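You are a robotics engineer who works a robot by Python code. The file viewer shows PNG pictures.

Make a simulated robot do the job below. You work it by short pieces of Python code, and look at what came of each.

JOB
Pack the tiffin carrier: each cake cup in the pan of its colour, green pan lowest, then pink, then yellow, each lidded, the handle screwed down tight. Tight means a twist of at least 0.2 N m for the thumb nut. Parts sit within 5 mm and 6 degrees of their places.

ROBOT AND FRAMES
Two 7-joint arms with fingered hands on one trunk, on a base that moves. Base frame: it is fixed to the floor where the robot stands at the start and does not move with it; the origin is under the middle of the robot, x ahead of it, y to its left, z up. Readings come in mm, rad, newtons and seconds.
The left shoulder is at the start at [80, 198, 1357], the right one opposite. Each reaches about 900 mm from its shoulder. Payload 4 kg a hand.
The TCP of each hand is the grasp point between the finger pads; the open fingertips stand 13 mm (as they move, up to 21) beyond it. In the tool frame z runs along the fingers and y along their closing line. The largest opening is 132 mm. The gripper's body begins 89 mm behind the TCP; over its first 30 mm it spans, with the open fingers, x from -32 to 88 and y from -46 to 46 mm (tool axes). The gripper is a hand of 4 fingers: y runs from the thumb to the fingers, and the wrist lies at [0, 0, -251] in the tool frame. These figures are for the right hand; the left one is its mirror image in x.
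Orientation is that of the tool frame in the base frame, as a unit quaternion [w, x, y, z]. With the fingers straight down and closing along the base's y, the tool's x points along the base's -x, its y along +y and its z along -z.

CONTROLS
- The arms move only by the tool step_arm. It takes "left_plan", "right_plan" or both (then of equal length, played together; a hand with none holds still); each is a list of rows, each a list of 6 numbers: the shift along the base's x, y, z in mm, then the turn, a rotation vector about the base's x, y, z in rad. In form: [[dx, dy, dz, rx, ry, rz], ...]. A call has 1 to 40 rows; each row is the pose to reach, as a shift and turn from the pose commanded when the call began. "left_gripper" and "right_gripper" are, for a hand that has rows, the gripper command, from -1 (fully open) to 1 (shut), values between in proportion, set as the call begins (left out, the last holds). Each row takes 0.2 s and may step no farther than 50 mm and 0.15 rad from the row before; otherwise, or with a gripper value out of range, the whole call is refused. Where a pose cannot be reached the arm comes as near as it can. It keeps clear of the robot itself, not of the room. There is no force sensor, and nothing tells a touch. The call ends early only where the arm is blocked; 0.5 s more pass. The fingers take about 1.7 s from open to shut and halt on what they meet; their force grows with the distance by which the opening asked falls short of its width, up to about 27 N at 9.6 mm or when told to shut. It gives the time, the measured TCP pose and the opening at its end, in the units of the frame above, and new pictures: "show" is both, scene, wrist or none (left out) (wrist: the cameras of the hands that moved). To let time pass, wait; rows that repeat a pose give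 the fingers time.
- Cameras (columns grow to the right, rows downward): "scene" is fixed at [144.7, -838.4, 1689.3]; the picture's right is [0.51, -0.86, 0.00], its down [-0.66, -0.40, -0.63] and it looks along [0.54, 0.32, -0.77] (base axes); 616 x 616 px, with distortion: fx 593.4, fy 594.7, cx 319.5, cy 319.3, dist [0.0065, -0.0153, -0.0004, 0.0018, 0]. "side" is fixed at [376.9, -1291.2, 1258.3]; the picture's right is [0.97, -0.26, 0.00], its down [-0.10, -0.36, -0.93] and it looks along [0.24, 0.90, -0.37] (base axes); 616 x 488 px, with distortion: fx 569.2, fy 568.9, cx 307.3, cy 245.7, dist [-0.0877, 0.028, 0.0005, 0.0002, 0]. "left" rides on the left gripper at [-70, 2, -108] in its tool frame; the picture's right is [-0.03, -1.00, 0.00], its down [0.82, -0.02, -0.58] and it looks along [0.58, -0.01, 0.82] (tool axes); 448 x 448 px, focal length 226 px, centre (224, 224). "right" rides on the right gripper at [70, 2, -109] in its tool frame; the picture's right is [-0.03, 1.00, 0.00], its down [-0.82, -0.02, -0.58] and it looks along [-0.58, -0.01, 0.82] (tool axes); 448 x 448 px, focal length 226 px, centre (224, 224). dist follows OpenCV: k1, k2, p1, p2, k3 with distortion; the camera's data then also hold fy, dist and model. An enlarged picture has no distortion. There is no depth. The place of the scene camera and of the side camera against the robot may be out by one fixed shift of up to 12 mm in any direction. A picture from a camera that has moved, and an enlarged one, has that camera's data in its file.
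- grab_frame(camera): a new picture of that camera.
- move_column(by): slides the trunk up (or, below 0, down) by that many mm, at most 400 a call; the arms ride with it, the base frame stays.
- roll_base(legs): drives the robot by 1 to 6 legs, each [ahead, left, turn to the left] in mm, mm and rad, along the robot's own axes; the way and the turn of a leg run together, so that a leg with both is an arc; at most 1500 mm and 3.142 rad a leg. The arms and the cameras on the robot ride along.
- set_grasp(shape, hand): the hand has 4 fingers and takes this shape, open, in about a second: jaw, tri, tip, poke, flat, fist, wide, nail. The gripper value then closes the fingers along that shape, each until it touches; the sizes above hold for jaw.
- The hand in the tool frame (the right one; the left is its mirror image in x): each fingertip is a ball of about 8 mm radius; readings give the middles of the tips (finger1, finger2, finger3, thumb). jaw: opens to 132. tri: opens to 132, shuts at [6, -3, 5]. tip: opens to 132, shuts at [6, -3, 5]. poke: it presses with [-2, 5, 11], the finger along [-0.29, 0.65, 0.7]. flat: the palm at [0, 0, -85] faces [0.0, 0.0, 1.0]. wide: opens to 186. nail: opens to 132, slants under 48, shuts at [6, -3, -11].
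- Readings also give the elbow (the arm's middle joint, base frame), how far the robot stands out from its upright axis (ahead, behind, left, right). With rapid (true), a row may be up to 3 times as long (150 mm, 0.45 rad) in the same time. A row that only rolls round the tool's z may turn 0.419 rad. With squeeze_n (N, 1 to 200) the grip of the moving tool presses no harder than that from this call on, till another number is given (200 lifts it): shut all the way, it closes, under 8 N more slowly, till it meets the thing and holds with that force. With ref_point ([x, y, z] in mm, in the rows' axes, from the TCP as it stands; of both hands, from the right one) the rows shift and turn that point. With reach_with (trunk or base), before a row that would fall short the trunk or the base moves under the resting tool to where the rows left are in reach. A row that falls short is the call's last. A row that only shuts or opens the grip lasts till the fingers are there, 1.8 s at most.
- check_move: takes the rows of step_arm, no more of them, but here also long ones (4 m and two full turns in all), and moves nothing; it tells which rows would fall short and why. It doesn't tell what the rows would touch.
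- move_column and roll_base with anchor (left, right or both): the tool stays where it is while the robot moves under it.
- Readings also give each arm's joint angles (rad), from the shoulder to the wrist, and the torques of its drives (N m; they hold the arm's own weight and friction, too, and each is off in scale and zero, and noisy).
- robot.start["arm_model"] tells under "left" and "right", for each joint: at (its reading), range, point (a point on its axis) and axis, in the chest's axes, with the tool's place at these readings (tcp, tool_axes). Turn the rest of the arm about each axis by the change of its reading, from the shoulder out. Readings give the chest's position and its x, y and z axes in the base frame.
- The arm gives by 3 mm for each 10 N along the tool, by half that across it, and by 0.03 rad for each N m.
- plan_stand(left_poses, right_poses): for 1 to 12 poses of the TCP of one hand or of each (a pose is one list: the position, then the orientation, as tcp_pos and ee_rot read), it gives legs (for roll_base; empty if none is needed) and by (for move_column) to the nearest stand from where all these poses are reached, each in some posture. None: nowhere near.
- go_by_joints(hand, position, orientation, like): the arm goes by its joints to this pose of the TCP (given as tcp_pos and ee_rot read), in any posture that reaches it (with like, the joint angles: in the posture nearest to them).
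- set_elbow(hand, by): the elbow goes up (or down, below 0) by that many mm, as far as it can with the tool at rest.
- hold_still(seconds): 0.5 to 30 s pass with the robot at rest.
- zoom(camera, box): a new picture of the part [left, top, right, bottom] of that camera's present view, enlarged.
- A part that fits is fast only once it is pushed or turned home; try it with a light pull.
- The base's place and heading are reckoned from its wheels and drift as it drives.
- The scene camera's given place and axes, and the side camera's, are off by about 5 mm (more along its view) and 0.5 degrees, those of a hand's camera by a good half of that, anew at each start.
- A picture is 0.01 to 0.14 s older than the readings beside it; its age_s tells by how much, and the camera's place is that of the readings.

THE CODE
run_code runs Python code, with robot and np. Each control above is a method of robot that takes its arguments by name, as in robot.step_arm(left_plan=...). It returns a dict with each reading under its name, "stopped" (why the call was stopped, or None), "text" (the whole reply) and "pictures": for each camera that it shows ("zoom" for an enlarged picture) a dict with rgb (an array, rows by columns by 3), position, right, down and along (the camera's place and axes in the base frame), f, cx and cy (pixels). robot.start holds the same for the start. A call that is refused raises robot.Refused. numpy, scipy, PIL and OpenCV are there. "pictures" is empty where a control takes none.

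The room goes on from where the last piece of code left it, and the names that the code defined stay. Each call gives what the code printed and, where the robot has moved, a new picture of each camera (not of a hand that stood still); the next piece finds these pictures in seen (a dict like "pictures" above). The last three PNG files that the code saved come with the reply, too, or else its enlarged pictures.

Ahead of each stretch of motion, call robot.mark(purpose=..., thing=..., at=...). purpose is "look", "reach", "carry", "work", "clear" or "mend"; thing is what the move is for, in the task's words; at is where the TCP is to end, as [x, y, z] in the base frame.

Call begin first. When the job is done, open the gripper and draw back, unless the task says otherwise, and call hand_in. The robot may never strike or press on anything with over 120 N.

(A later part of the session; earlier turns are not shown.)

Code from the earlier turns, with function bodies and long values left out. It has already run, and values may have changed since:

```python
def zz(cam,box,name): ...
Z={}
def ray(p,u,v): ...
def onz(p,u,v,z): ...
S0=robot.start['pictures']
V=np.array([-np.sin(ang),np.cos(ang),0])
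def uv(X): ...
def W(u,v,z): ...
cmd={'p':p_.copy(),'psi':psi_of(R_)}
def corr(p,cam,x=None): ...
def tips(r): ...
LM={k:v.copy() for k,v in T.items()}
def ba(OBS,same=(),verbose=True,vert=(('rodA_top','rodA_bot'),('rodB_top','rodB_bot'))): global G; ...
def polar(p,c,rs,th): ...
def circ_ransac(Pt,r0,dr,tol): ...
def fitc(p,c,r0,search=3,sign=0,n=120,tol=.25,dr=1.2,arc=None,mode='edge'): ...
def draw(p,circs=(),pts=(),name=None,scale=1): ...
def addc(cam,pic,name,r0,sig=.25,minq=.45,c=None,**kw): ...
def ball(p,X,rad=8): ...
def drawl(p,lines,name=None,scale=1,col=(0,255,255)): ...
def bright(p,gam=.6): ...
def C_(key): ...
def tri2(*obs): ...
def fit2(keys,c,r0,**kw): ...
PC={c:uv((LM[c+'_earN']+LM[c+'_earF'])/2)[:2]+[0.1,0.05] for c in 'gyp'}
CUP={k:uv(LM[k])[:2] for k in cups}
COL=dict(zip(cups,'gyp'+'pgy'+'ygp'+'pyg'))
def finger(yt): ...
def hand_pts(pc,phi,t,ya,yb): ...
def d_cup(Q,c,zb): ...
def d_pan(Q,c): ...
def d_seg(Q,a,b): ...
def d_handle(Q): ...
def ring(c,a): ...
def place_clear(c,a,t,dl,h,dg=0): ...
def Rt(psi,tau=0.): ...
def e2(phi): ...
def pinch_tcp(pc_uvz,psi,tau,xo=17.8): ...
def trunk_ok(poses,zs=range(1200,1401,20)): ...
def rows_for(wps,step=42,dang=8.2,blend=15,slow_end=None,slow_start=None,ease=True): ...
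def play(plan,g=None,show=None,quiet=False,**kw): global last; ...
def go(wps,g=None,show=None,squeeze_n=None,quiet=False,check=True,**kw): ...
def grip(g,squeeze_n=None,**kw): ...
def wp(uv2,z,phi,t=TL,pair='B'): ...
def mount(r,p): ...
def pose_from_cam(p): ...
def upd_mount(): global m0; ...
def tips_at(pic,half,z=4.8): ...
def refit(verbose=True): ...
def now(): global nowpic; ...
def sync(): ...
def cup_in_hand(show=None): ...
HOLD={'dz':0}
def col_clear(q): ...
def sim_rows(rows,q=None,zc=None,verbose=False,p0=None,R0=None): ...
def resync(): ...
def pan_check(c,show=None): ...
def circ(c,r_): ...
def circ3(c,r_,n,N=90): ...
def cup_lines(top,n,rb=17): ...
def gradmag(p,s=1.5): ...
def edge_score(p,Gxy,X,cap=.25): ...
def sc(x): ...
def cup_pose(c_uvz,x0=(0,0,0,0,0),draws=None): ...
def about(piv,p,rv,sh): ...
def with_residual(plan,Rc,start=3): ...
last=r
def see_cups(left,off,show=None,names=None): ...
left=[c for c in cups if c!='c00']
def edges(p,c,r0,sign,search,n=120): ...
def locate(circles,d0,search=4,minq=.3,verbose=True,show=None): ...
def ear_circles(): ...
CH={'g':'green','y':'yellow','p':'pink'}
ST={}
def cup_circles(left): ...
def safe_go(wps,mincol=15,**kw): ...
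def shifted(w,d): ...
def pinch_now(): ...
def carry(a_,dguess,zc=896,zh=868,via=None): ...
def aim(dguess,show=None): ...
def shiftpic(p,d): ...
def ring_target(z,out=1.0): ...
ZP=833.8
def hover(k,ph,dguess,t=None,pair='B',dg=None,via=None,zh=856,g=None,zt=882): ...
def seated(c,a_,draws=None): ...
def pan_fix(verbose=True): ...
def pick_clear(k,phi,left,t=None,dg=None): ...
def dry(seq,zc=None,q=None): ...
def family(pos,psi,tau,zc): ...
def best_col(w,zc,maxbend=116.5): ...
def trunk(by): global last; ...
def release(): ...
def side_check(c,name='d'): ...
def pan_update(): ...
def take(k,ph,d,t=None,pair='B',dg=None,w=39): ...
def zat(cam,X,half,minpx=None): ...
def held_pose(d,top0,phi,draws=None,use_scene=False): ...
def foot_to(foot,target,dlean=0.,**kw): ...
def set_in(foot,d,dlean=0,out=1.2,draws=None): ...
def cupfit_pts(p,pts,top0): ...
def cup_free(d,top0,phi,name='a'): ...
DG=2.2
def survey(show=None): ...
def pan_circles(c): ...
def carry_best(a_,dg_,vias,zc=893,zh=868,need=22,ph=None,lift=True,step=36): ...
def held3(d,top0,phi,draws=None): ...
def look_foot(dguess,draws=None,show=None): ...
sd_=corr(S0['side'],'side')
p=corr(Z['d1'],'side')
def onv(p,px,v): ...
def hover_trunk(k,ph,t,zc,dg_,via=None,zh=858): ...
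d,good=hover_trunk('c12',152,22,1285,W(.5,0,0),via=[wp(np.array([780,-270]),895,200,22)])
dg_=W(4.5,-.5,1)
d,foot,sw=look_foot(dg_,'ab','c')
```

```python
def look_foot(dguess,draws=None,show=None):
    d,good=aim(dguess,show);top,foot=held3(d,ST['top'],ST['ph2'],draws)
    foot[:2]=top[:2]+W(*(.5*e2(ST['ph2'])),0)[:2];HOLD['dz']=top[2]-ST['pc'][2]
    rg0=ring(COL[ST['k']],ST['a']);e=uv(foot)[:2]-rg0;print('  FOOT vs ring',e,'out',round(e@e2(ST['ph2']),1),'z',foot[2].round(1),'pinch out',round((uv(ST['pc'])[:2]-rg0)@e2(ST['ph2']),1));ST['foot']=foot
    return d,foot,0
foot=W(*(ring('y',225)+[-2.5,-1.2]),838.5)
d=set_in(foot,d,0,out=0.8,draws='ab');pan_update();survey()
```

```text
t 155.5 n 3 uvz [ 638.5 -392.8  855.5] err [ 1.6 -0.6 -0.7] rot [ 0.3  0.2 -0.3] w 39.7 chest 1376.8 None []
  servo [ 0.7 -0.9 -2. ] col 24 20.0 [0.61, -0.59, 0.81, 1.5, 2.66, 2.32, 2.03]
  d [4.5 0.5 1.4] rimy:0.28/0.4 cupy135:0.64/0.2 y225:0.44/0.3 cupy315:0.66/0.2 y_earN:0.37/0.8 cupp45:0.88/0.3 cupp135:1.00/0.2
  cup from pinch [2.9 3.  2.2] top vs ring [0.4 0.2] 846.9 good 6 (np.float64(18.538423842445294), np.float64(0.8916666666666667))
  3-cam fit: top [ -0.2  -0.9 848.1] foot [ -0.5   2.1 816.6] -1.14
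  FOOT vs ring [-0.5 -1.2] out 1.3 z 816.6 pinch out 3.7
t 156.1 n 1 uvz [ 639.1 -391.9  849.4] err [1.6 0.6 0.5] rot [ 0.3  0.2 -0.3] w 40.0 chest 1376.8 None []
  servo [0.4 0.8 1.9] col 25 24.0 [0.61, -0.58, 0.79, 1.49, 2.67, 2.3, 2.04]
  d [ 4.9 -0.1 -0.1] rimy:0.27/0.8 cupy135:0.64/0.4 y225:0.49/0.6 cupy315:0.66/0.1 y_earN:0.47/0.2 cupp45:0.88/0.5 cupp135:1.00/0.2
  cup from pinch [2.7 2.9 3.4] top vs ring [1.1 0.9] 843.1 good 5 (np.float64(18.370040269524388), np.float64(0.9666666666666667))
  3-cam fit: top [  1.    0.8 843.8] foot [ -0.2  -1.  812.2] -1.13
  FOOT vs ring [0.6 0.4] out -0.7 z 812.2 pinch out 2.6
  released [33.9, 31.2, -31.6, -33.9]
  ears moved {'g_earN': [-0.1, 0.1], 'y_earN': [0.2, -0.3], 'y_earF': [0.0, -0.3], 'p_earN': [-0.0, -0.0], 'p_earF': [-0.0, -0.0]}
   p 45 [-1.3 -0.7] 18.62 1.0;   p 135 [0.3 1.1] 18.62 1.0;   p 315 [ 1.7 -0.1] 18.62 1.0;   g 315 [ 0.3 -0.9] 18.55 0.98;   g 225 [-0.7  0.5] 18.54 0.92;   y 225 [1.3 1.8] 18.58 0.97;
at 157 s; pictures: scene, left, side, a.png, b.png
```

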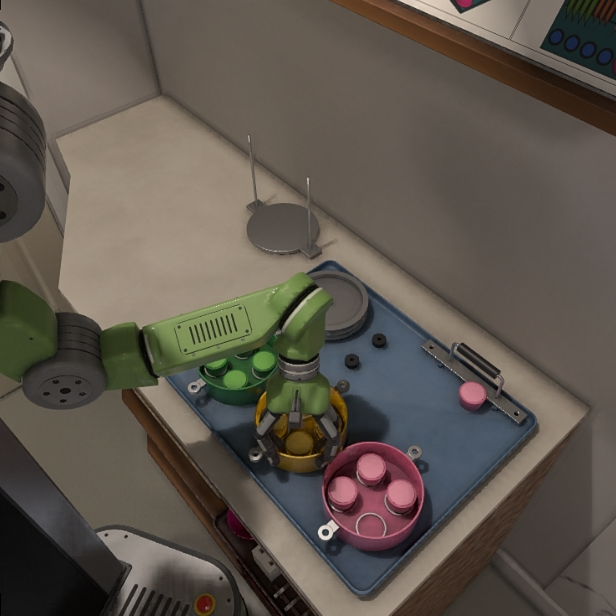

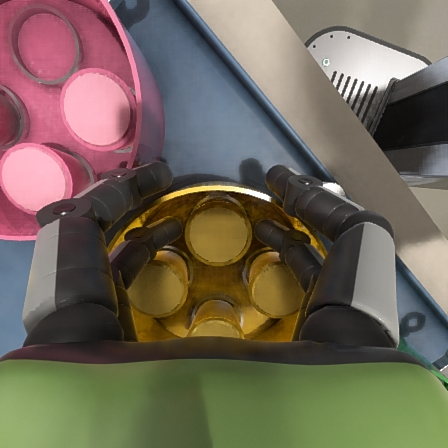

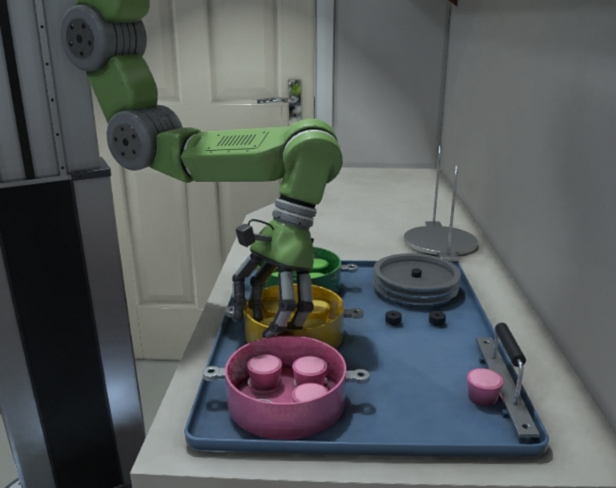

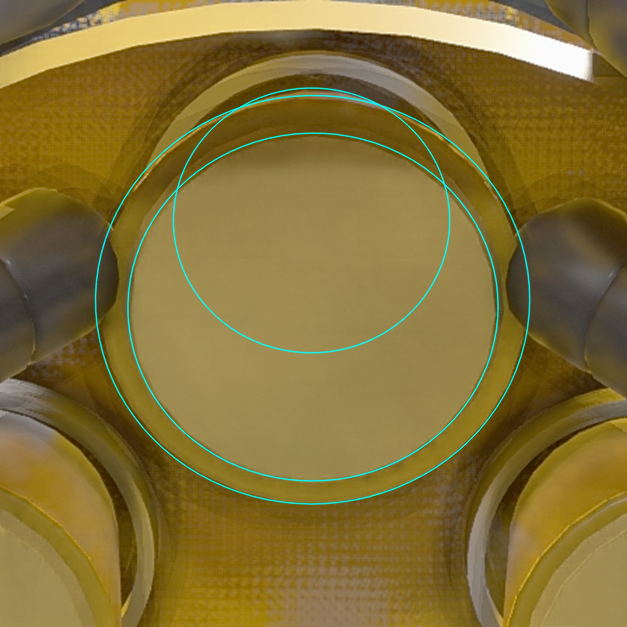

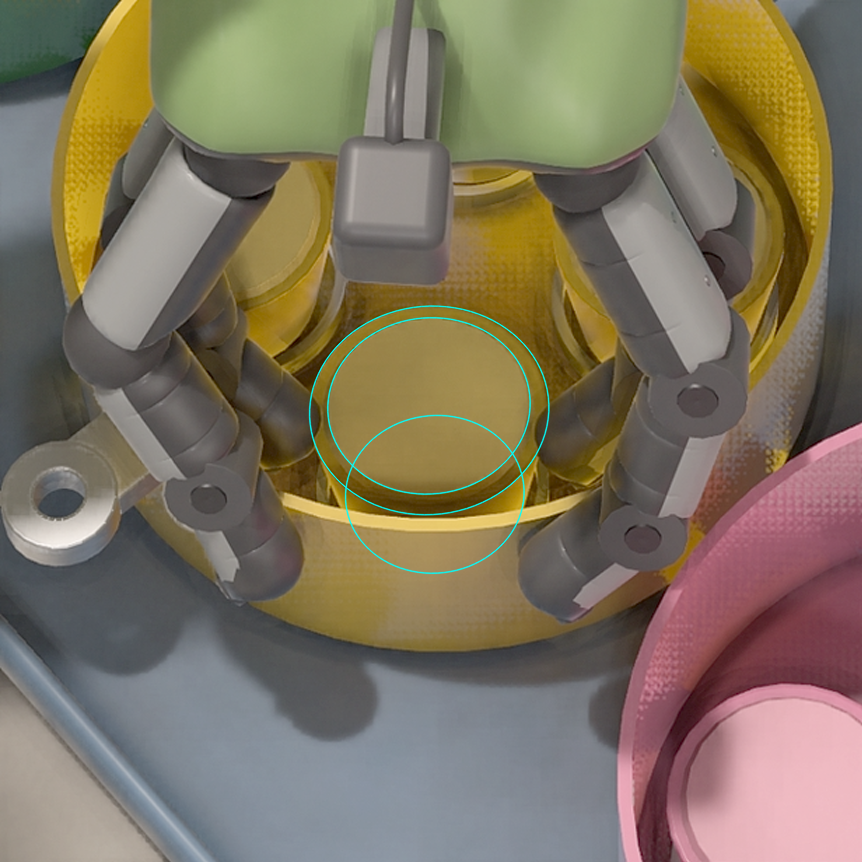

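```python
d,good=locate(pan_circles('y')[:1]+[x for x in pan_circles('y')[1:] if x[0]!='cupy225']+pan_circles('p'),d)
top,foot=held3(d,W(*(ring('y',225)+[1,1]),843),226.6,'ab')
```

```text
d [4.8 0.6 1. ] rimy:0.34/0.8 cupy135:0.47/0.6 cupy315:0.77/0.8 cupp45:0.85/0.1 cupp135:1.00/0.1
  3-cam fit: top [  1.6   2.6 839.7] foot [  3.3   5.4 808.2] -1.112
at 157 s; pictures: a.png, b.png
```

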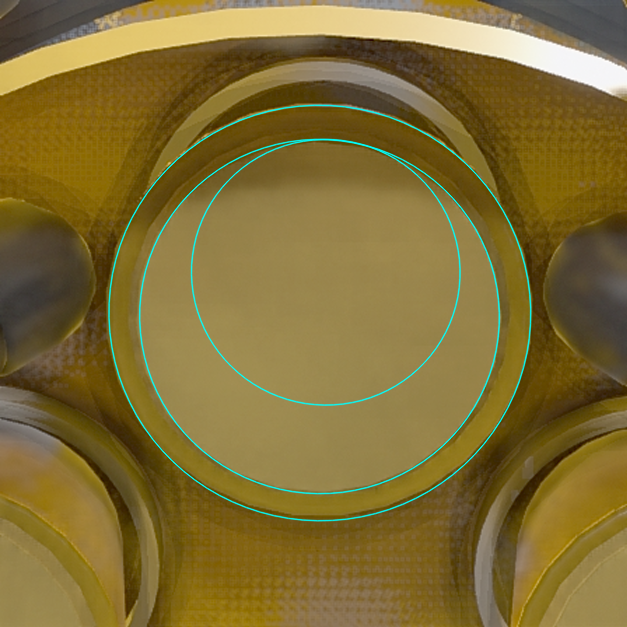

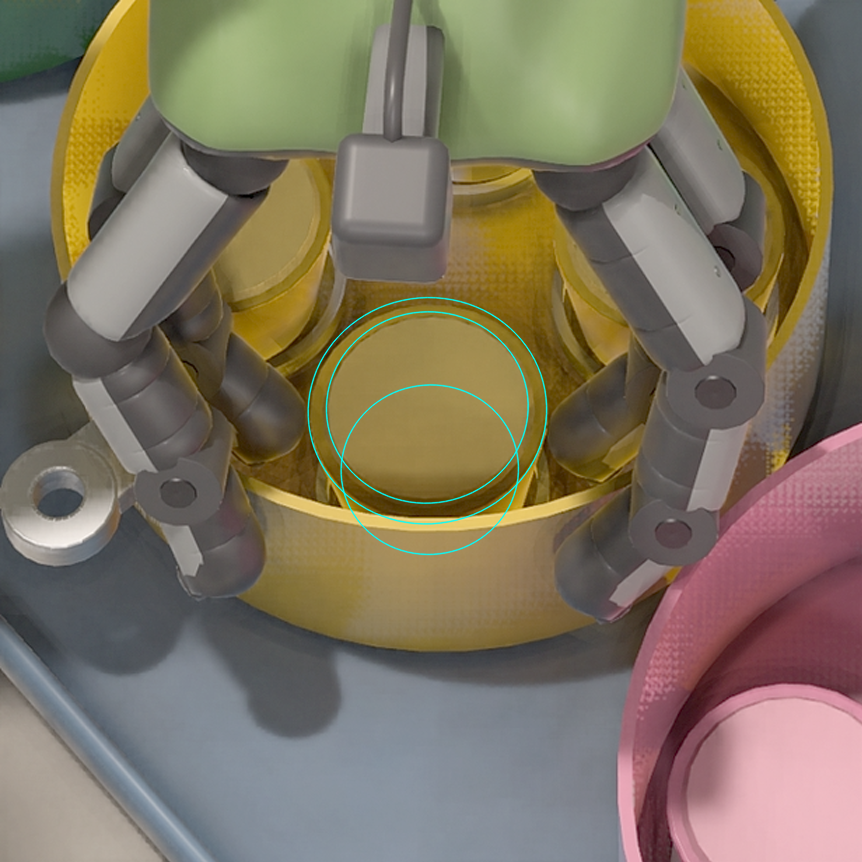

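```python
for t in (10,13,16): print(t,[(f,pick_clear('c22',f,left,t)) for f in (180,185,190,195,200,205)])
print([(zc,best_col(wp(CUP['c22'],ZP,193,12),zc)) for zc in (1290,1305,1320,1335)])
DG=1.8
d,good=hover_trunk('c22',193,12,1305,W(1,1.5,.5),via=[wp(np.array([760,-430]),892,215,17)]);print(good,uv(pinch_now()+d)-[*CUP['c22'],0]);survey();side_check('y')
```

```text
10 [(180, 8.0), (185, 12.4), (190, 15.9), (195, 12.0), (200, 8.2), (205, 4.3)]
13 [(180, 5.7), (185, 10.0), (190, 14.0), (195, 10.2), (200, 6.4), (205, 2.6)]
16 [(180, 3.1), (185, 7.3), (190, 11.6), (195, 8.4), (200, 4.6), (205, 0.9)]
[(1290, 268), (1305, 266), (1320, 283), (1335, 280)]
t 161.0 n 13 uvz [ 917.8 -495.8  935.5] err [ 0.8  1.1 -2. ] rot [ 0.7  0.  -0.1] w 53.2 chest 1377.7 None []
  servo [-0.5  2.6 -3.1] col 236 18.0 [0.55, 0.79, 0.33, 0.45, 2.52, 2.15, 1.55]
  above cup [ -2.2   2.3 926.8]
  trunk 1311.4 None [  0.2  -0.9 -68. ] [-718.0, 122.0]
  d [ 3.7  2.6 -4.8] c22:0.76/0.1 h1:0.35/0.9
1 [  0.7   2.5 853.5]
   g 45 [-0.1  1.2] 18.57 0.99;   y 45 [ 1.3 -0.3] 18.59 0.99;   p 45 [-1.3 -0.7] 18.63 1.0;   y 135 [-1.4  0.3] 18.68 0.9;   p 135 [0.3 1.1] 18.62 1.0;   g 135 [-0.3 -0.1] 18.54 1.0;   y 315 [-0.1 -0.6] 18.67 0.9;   p 315 [ 1.7 -0.1] 18.62 1.0;   g 315 [ 0.3 -0.9] 18.55 0.98;   g 225 [-0.7  0.5] 18.55 0.91;   y 225 [1.3 1.8] 18.58 0.96;
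at 162 s; pictures: scene, right, left, side, c.png, d.png
```

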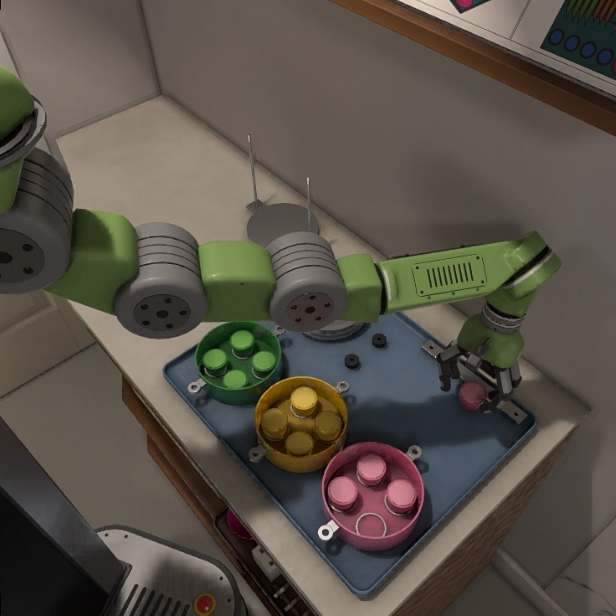

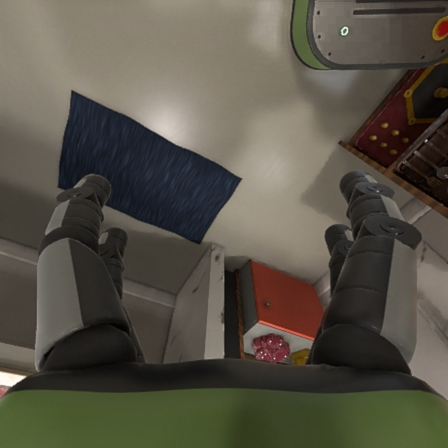

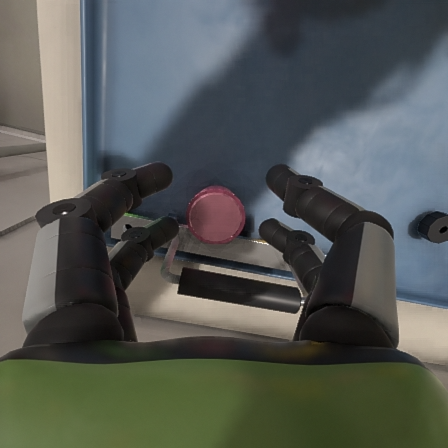

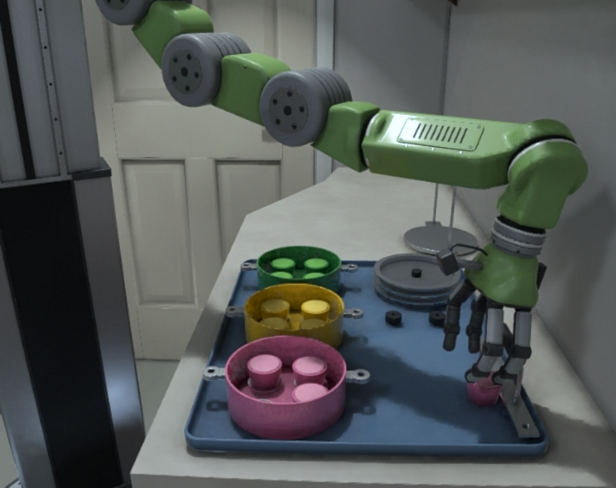

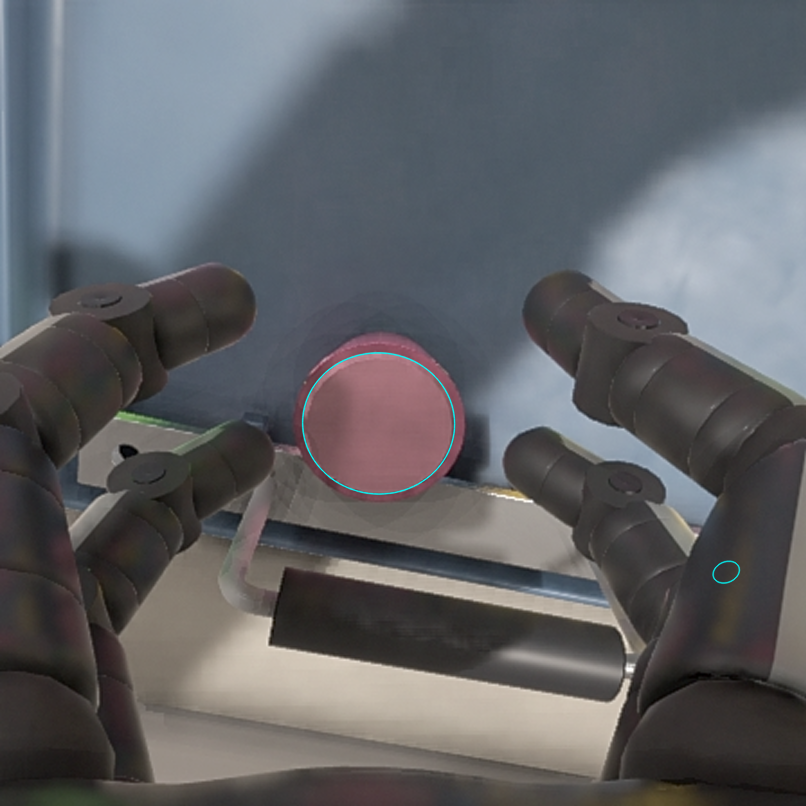

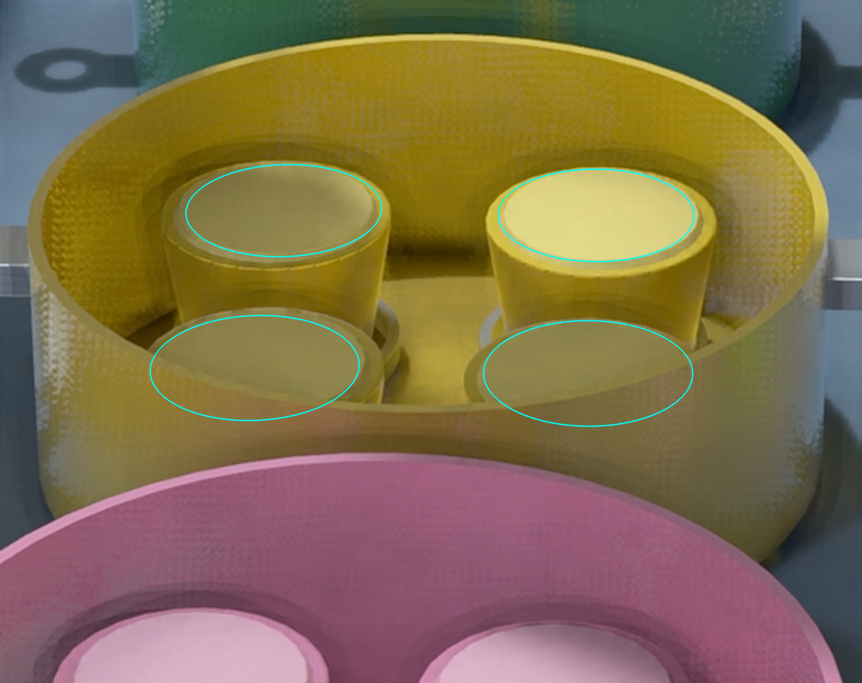

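```python
p=corr(zat('left',LM['c22'],32),'left');dz=.5
c0=LM['c22']-[0,0,dz]-W(1,2,0);o=fitc(p,c0-[0,0,1.4],22.15,search=3,sign=0,dr=.5);print(o and (uv(LM['c22']-o[0]),o[1:]))
o2=fitc(p,c0,18.6,search=3,sign=-1,dr=.35);print(o2 and (uv(LM['c22']-o2[0]),o2[1:]))
d=W(*uv(LM['c22']-o[0])[:2],dz)
draw(bright(p,.7),[o[:2]]+([o2[:2]] if o2 else []),name='a',scale=1.5)
for cam,n in (('side','b'),('scene','c')):
    p=corr(zat(cam,LM['c22']+[0,0,20],55),cam);drawl(bright(p,.65),[ball(p,X+d) for X in tips_at(nowpic,34.3)],n,1.4)
```

```text
(array([1.1, 1.9, 1.9]), (np.float64(21.936063878146538), np.float64(0.8)))
(array([1.6, 2.4, 0.5]), (np.float64(19.157985272987364), np.float64(0.7)))
at 162 s; pictures: a.png, b.png, c.png
```

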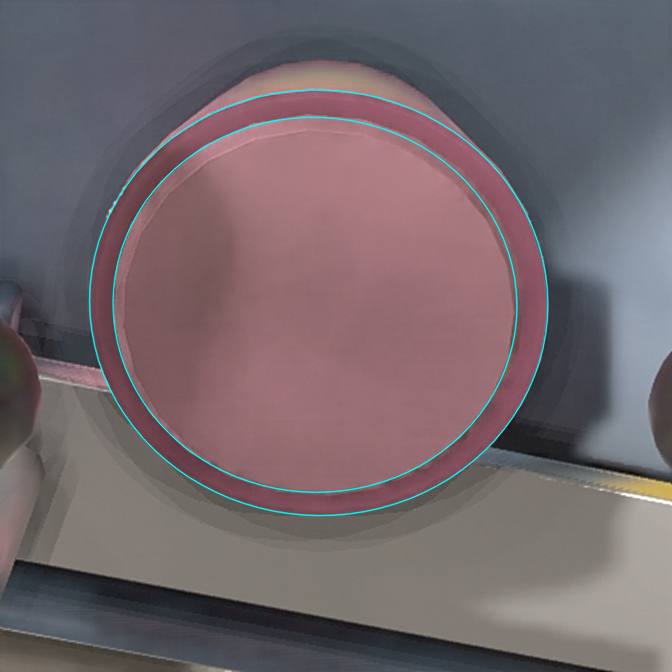

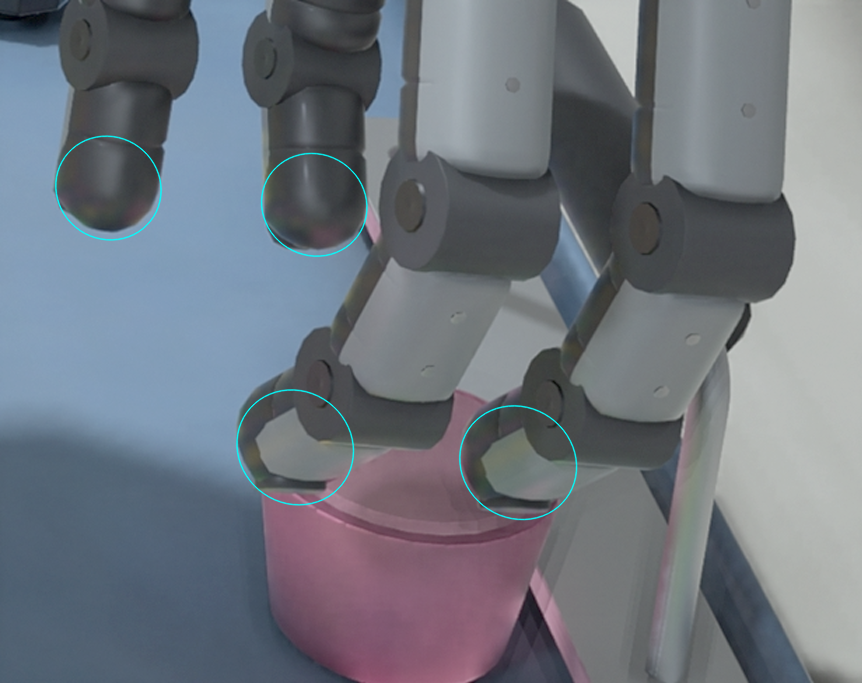

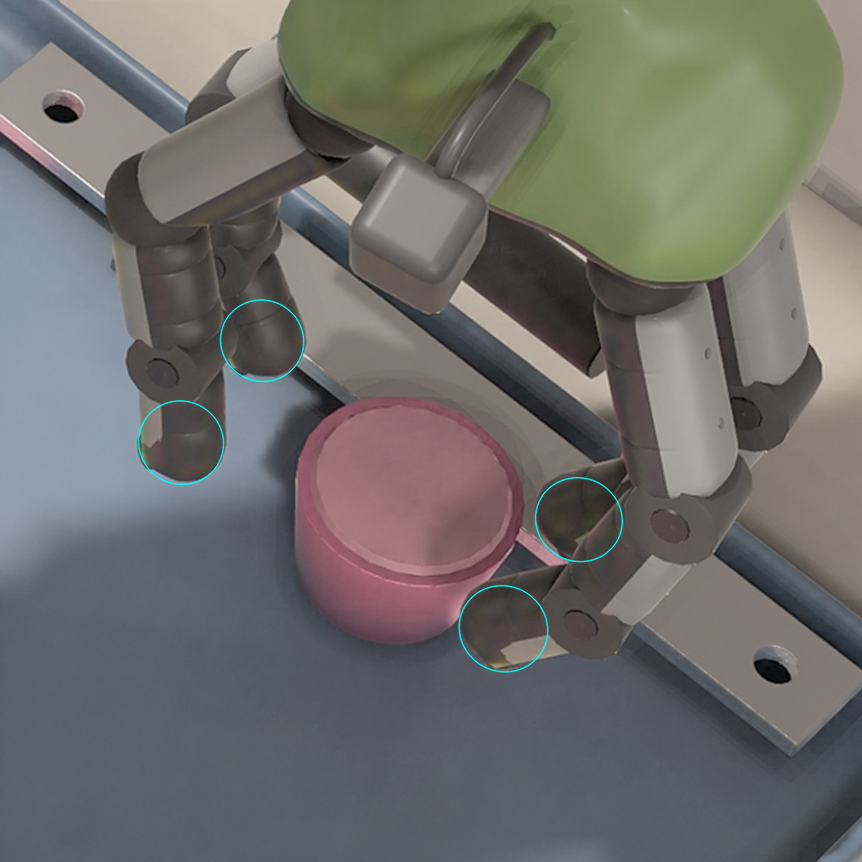

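```python
d=W(.55,1.8,1.8)
take('c22',193,d,t=12)
dg_=W(4.5,1.5,.5)
carry_best(225,dg_,[[]],zc=893)
d,foot,sw=look_foot(dg_,'ab','c')
```

```text
t 163.5 n 3 uvz [ 918.8 -496.9  841.7] err [1.3 0.2 1.5] rot [ 0.7  0.  -0.1] w 53.2 chest 1311.4 None []
  servo [-0.3  1.6  0.5] col 246 238.0 [0.55, 0.87, 0.18, 0.43, 2.6, 2.02, 1.62]
t 164.8 n 1 uvz [ 918.8 -496.9  842.1] err [ 1.7 -1.4  1.4] rot [ 0.7  0.  -0.1] w 39.4 chest 1311.4 None []
  pinch z 834.6 cup from pinch [1.2 0.3 3.8] cup moved [-0.9  1.8] (np.float64(19.448971390106745), np.float64(0.7166666666666667))
   [] 14 {'col': 78.0, 'err': 0.0, 'speed': 0.93, 'q6': 2.65, 'elbow': 1029.0} True
t 168.2 n 14 uvz [ 640.6 -556.7  876.1] err [ 0.4 -1.6  0.4] rot [0.5 0.4 0.2] w 39.8 chest 1318.3 None []
  servo [-2.3 -3.1 -0.8] col 83 78.0 [0.11, -0.18, 0.79, 1.36, 2.37, 2.52, 2.41]
  d [5.8 3.1 1.4] rimp:0.47/0.2 cupp45:0.98/0.2 cupp135:0.57/0.4 p225:0.49/0.3 cupp315:0.71/0.2 y_earN:0.93/1.7 p_earN:0.33/1.0 p_earF:0.79/0.4 cupy225:0.31/0.6
  cup from pinch [1.2 1.  3.8] top vs ring [-1.9 -2.5] 871.9 good 6 (np.float64(19.294345242313792), np.float64(0.7083333333333334))
  3-cam fit: top [ -2.1  -2.4 874.4] foot [ -1.4  -4.7 842.8] -1.037
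  FOOT vs ring [-2.5 -2.8] out 3.7 z 842.8 pinch out 4.7
at 168 s; pictures: scene, left, side, c.png, a.png, b.png
```

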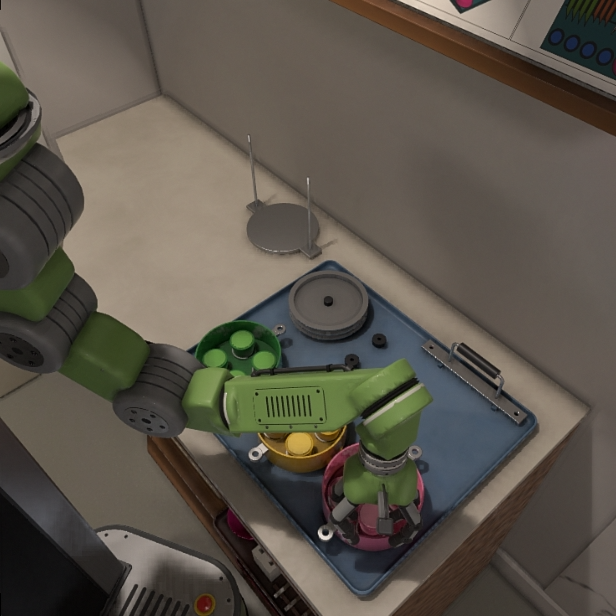

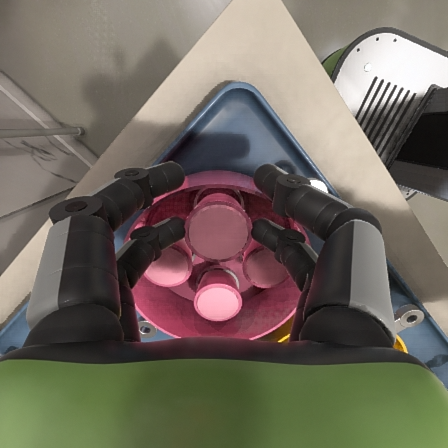

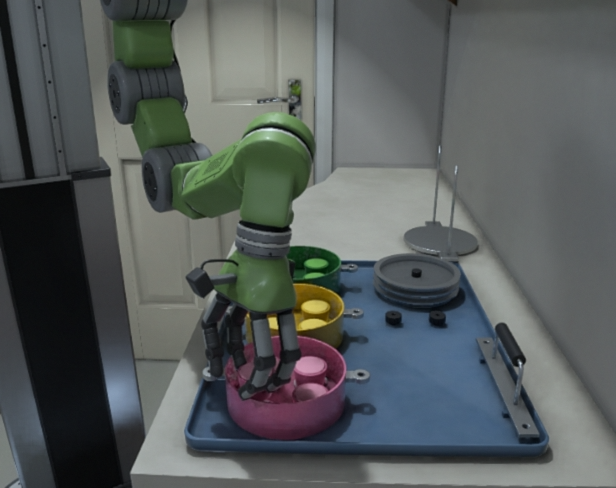

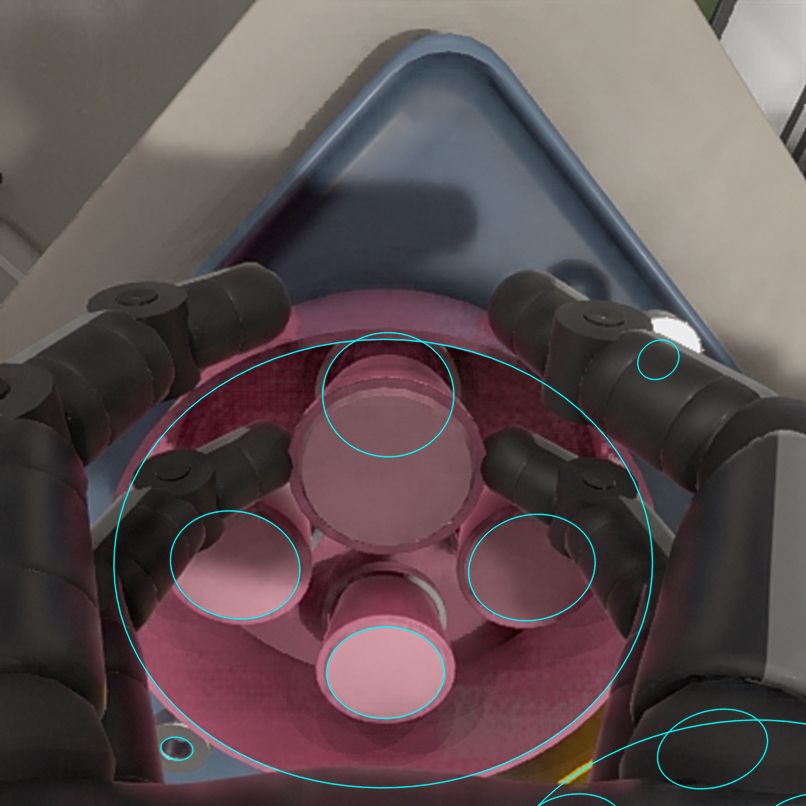

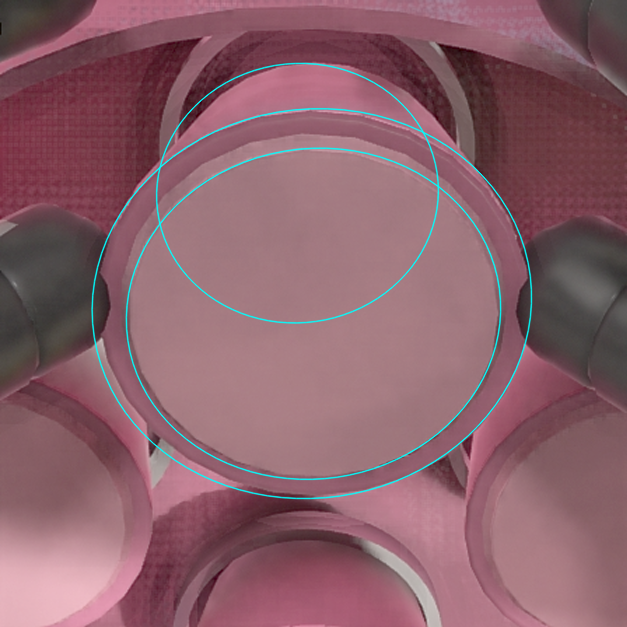

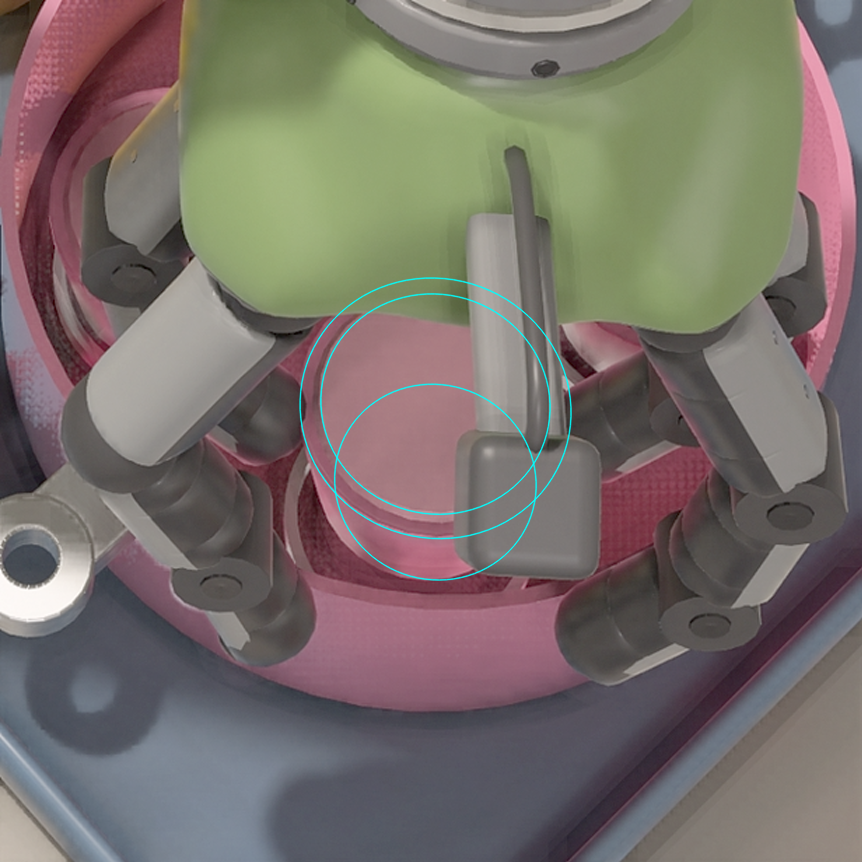

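```python
d=set_in(foot,d,0,out=0.8,draws='ab');pan_update();survey()
print(cmd)
```

```text
t 170.3 n 4 uvz [ 641.4 -556.4  848.4] err [ 1.6 -0.4  0.5] rot [0.6 0.5 0.1] w 39.0 chest 1318.3 None []
  servo [ 2.2  2.  -1. ] col 88 83.0 [0.12, -0.16, 0.7, 1.37, 2.44, 2.4, 2.47]
  d [4.5 1.7 1.5] rimp:0.23/0.3 cupp45:0.81/0.1 cupp135:0.69/0.3 p225:0.53/0.3 cupp315:0.70/0.2 p_earN:0.40/0.5
  cup from pinch [1.3 0.7 6.3] top vs ring [0.9 0.1] 846.5 good 6 (np.float64(18.421918714618272), np.float64(0.5666666666666667))
  3-cam fit: top [  0.9   0.5 847. ] foot [  2.7   1.5 815.4] -1.034
  FOOT vs ring [0.6 0.1] out -0.5 z 815.4 pinch out 0.8
t 171.0 n 1 uvz [ 641.3 -555.2  844.3] err [ 0.6 -0.5  1.6] rot [0.5 0.4 0.2] w 39.2 chest 1318.3 None []
  servo [-0.9 -0.6  0.8] col 88 87.0 [0.11, -0.15, 0.69, 1.37, 2.46, 2.39, 2.48]
  d [5.7 2.6 0.7] rimp:0.30/0.4 cupp45:0.77/0.1 cupp135:0.64/0.2 p225:0.32/0.5 cupp315:0.67/0.3 p_earN:0.48/0.8
  cup from pinch [0.8 0.8 6.9] top vs ring [-0.4 -0.3] 842.8 good 4 (np.float64(18.35664984016687), np.float64(0.9916666666666667))
  3-cam fit: top [  0.7   1.  839.4] foot [  2.6   1.8 807.8] -1.028
  FOOT vs ring [0.3 0.6] out -0.7 z 807.8 pinch out 1.7
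  released [34.0, 33.4, -32.5, -33.5]
  ears moved {'g_earF': [-0.3, -0.3], 'y_earN': [-0.3, 0.3], 'p_earN': [0.0, -0.0], 'p_earF': [0.0, -0.1]}
   g 45 [-0.1  1.2] 18.56 0.99;   g 135 [-0.3 -0.1] 18.53 1.0;   g 315 [ 0.3 -0.9] 18.56 0.98;   y 225 [1.2 1.8] 18.56 0.69;
{'p': array([ 443.1, -722.1,  843.5]), 'psi': np.float64(226.6), 'tau': np.float64(12.0)}
at 172 s; pictures: scene, left, side, a.png, b.png
```

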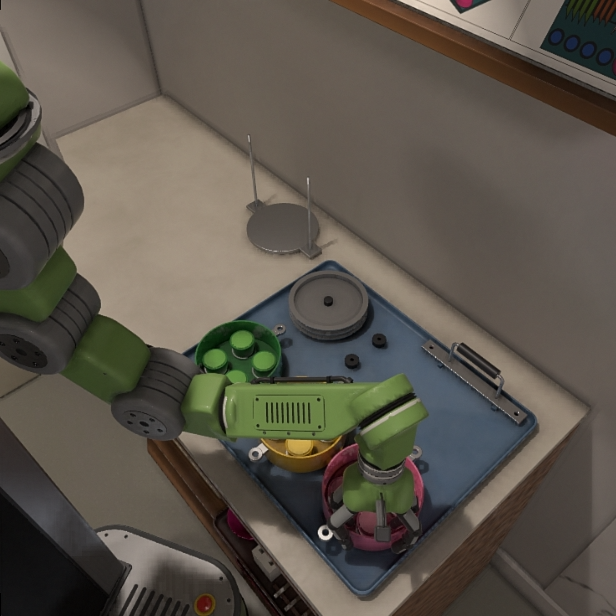

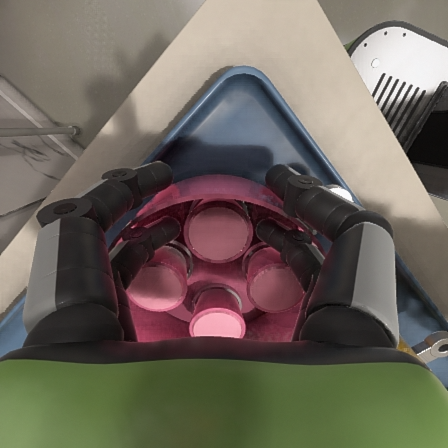

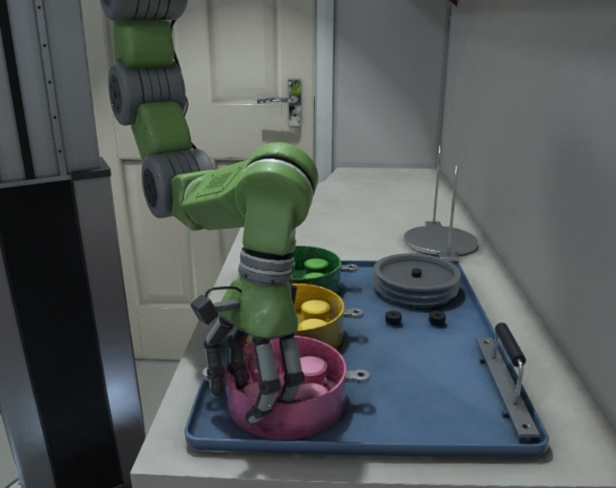

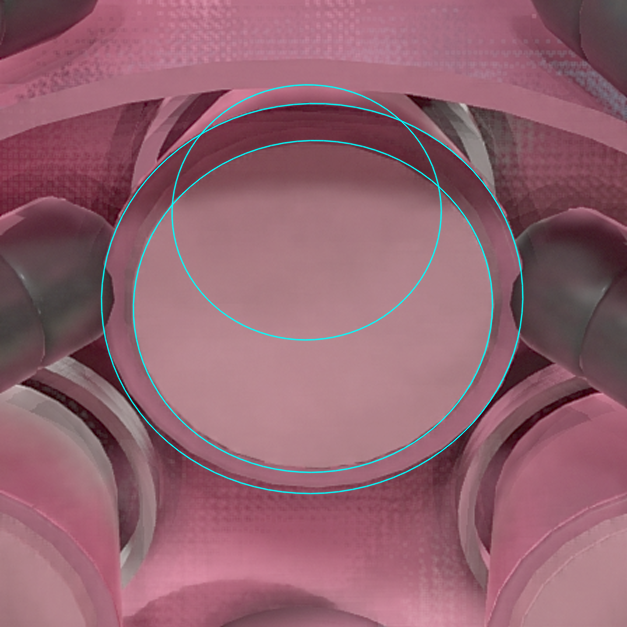

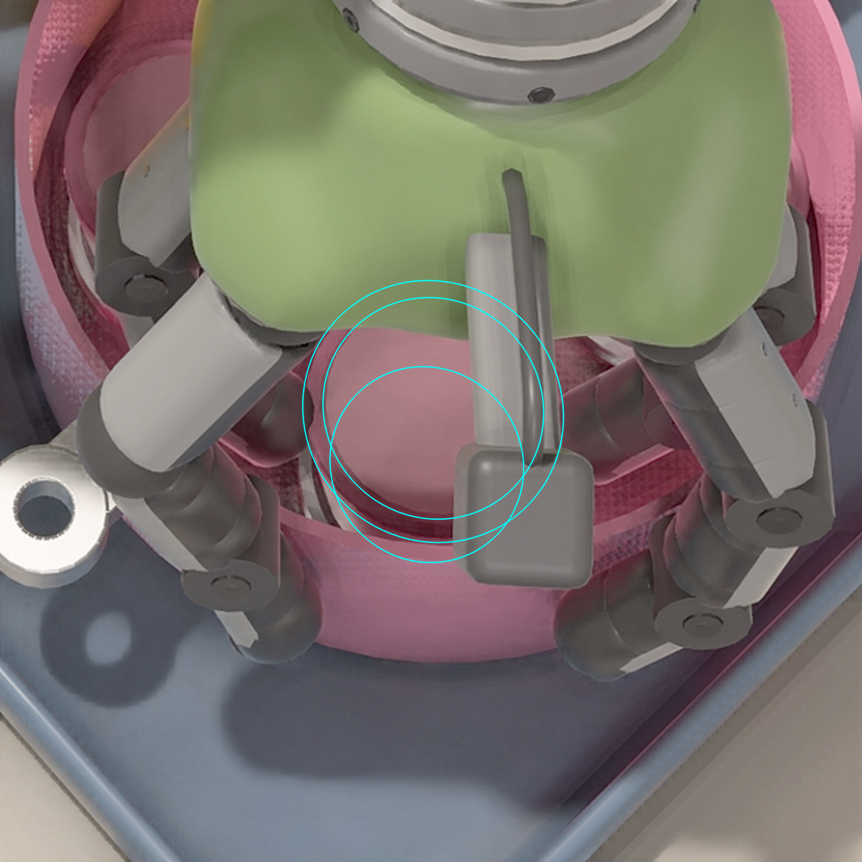

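```python
import inspect
for k,v in LM.items(): print(k,np.round(uv(v),1))
print({k:np.round(uv(v),1) if len(v)==3 else v for k,v in PC.items()})
zz('scene',[270,255,390,375],'a.png');zz('side',[365,235,475,325],'b.png');zz('left',[130,170,310,350],'c.png')
```

```text
rodA_top [963.  153.3 994.3]
rodB_top [966.6 -30.6 994.3]
rodA_bot [963.  153.3 813. ]
rodB_bot [966.7 -30.6 813. ]
knob [ 883.2 -184.4  845.4]
nut1 [ 904.8 -300.9  822.1]
nut2 [ 836.2 -302.9  822. ]
g_earN [ 585.8 -187.2  848.5]
g_earF [ 770.7 -182.2  848.5]
y_earN [ 591.5 -350.8  848.5]
y_earF [ 776.2 -346.1  848.5]
p_earN [ 594.5 -511.   848.5]
p_earF [ 779.7 -506.5  848.5]
h1 [ 964.5 -374.5  820.1]
h2 [ 969.9 -559.4  820.1]
c00 [ 829.8 -364.4  838.5]
c01 [ 881.  -362.8  838.5]
c02 [ 932.1 -361.4  838.4]
c10 [ 819.7 -429.4  838.4]
c11 [ 870.9 -428.   838.5]
c12 [ 922.  -426.7  838.5]
c20 [ 833.4 -493.9  838.4]
c21 [ 884.6 -492.5  838.4]
c22 [ 935.8 -491.3  838.4]
c30 [ 823.4 -559.1  838.4]
c31 [ 874.6 -557.8  838.4]
c32 [ 925.5 -556.7  838.4]
p_ringFL [ 716.2 -478.4  813.4]
p_ringNL [ 655.9 -480.1  813.2]
{'g': array([ 678.3, -184.6]), 'y': array([ 683.9, -348.4]), 'p': array([ 687.2, -508.7])}
at 172 s; pictures: a.png.png, b.png.png, c.png.png
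```

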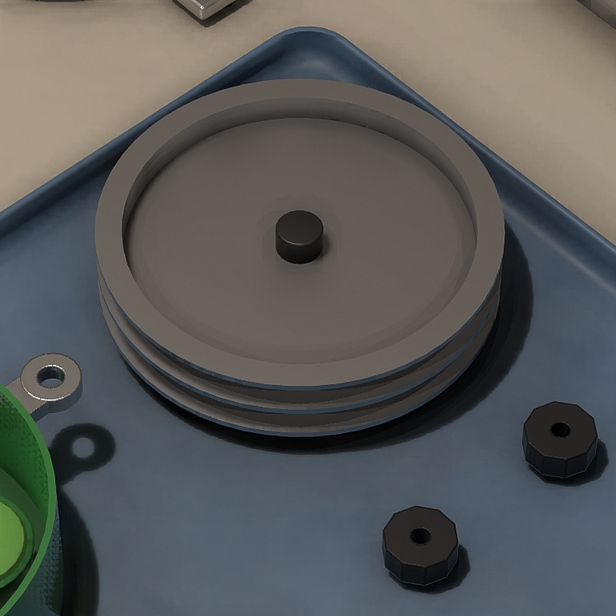

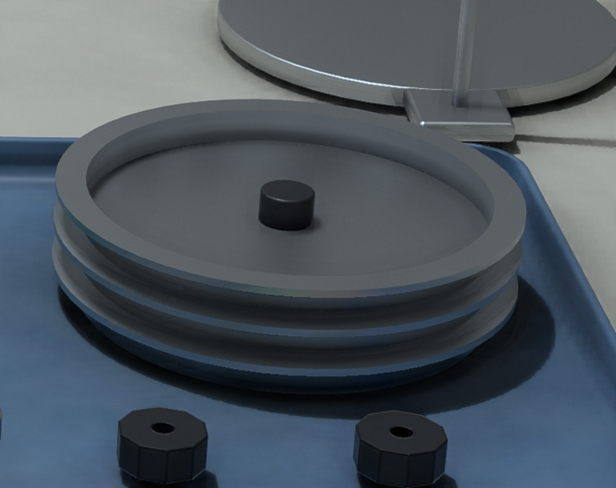

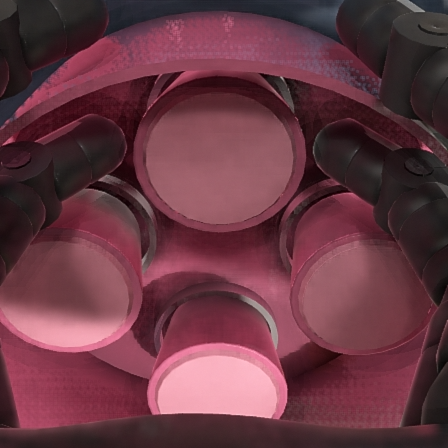

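```python
print(last['text'])
zz('scene',[235,170,335,270],'a');zz('side',[395,200,490,275],'b');zz('scene',[415,320,535,440],'c')
```

```text
time_s: 172.2
left_tcp_pos: [444.5, -723.2, 843.5]
left_ee_rot: [0.021, 0.962, 0.252, -0.102]
left_gripper_width: 51.8
left_shape: tip
left_fingertips: [[-19.1, 34.0, 5.1], [17.6, 33.4, 4.7], [18.4, -32.5, 4.8], [-18.2, -33.5, 5.0]]
left_joint angles: [0.112, -0.154, 0.682, 1.374, 2.459, 2.384, 2.484]
left_joint torques: [0.76, 9.1, 9.59, 6.66, 0.19, 0.28, 0.04]
left_elbow: [391.3, -413.7, 1023.8]
right_tcp_pos: [-215.7, -676.5, 915.4]
right_ee_rot: [-0.001, 0.623, 0.782, 0.001]
right_gripper_width: 131.9
right_shape: jaw
right_fingertips: [[19.0, 74.2, 4.6], [-18.4, 74.3, 4.7], [-17.9, -73.9, 5.0], [18.1, -74.5, 4.8]]
right_joint angles: [0.873, -0.604, 1.229, 1.403, 1.953, 2.745, -0.49]
right_joint torques: [0.43, 4.75, 15.91, 8.04, -0.02, -0.02, 0.02]
right_elbow: [-42.5, -443.5, 1062.5]
left joints allow a turn about the tool's z of: [5.585, -0.524]
trunk travel left (down, up): [-727.0, 113.0]
robot x, y, heading: [151.0, -295.9, -1.348]
stands out: [552.0, 275.0, 295.0, 527.0]
chest position: [152.6, -297.4, 1318.3]
chest axes: [[0.2226, -0.9749, -0.0014], [0.9749, 0.2226, 0.0004], [-0.0001, -0.0014, 1.0]]
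at 172 s; pictures: a.png, b.png, c.png
```

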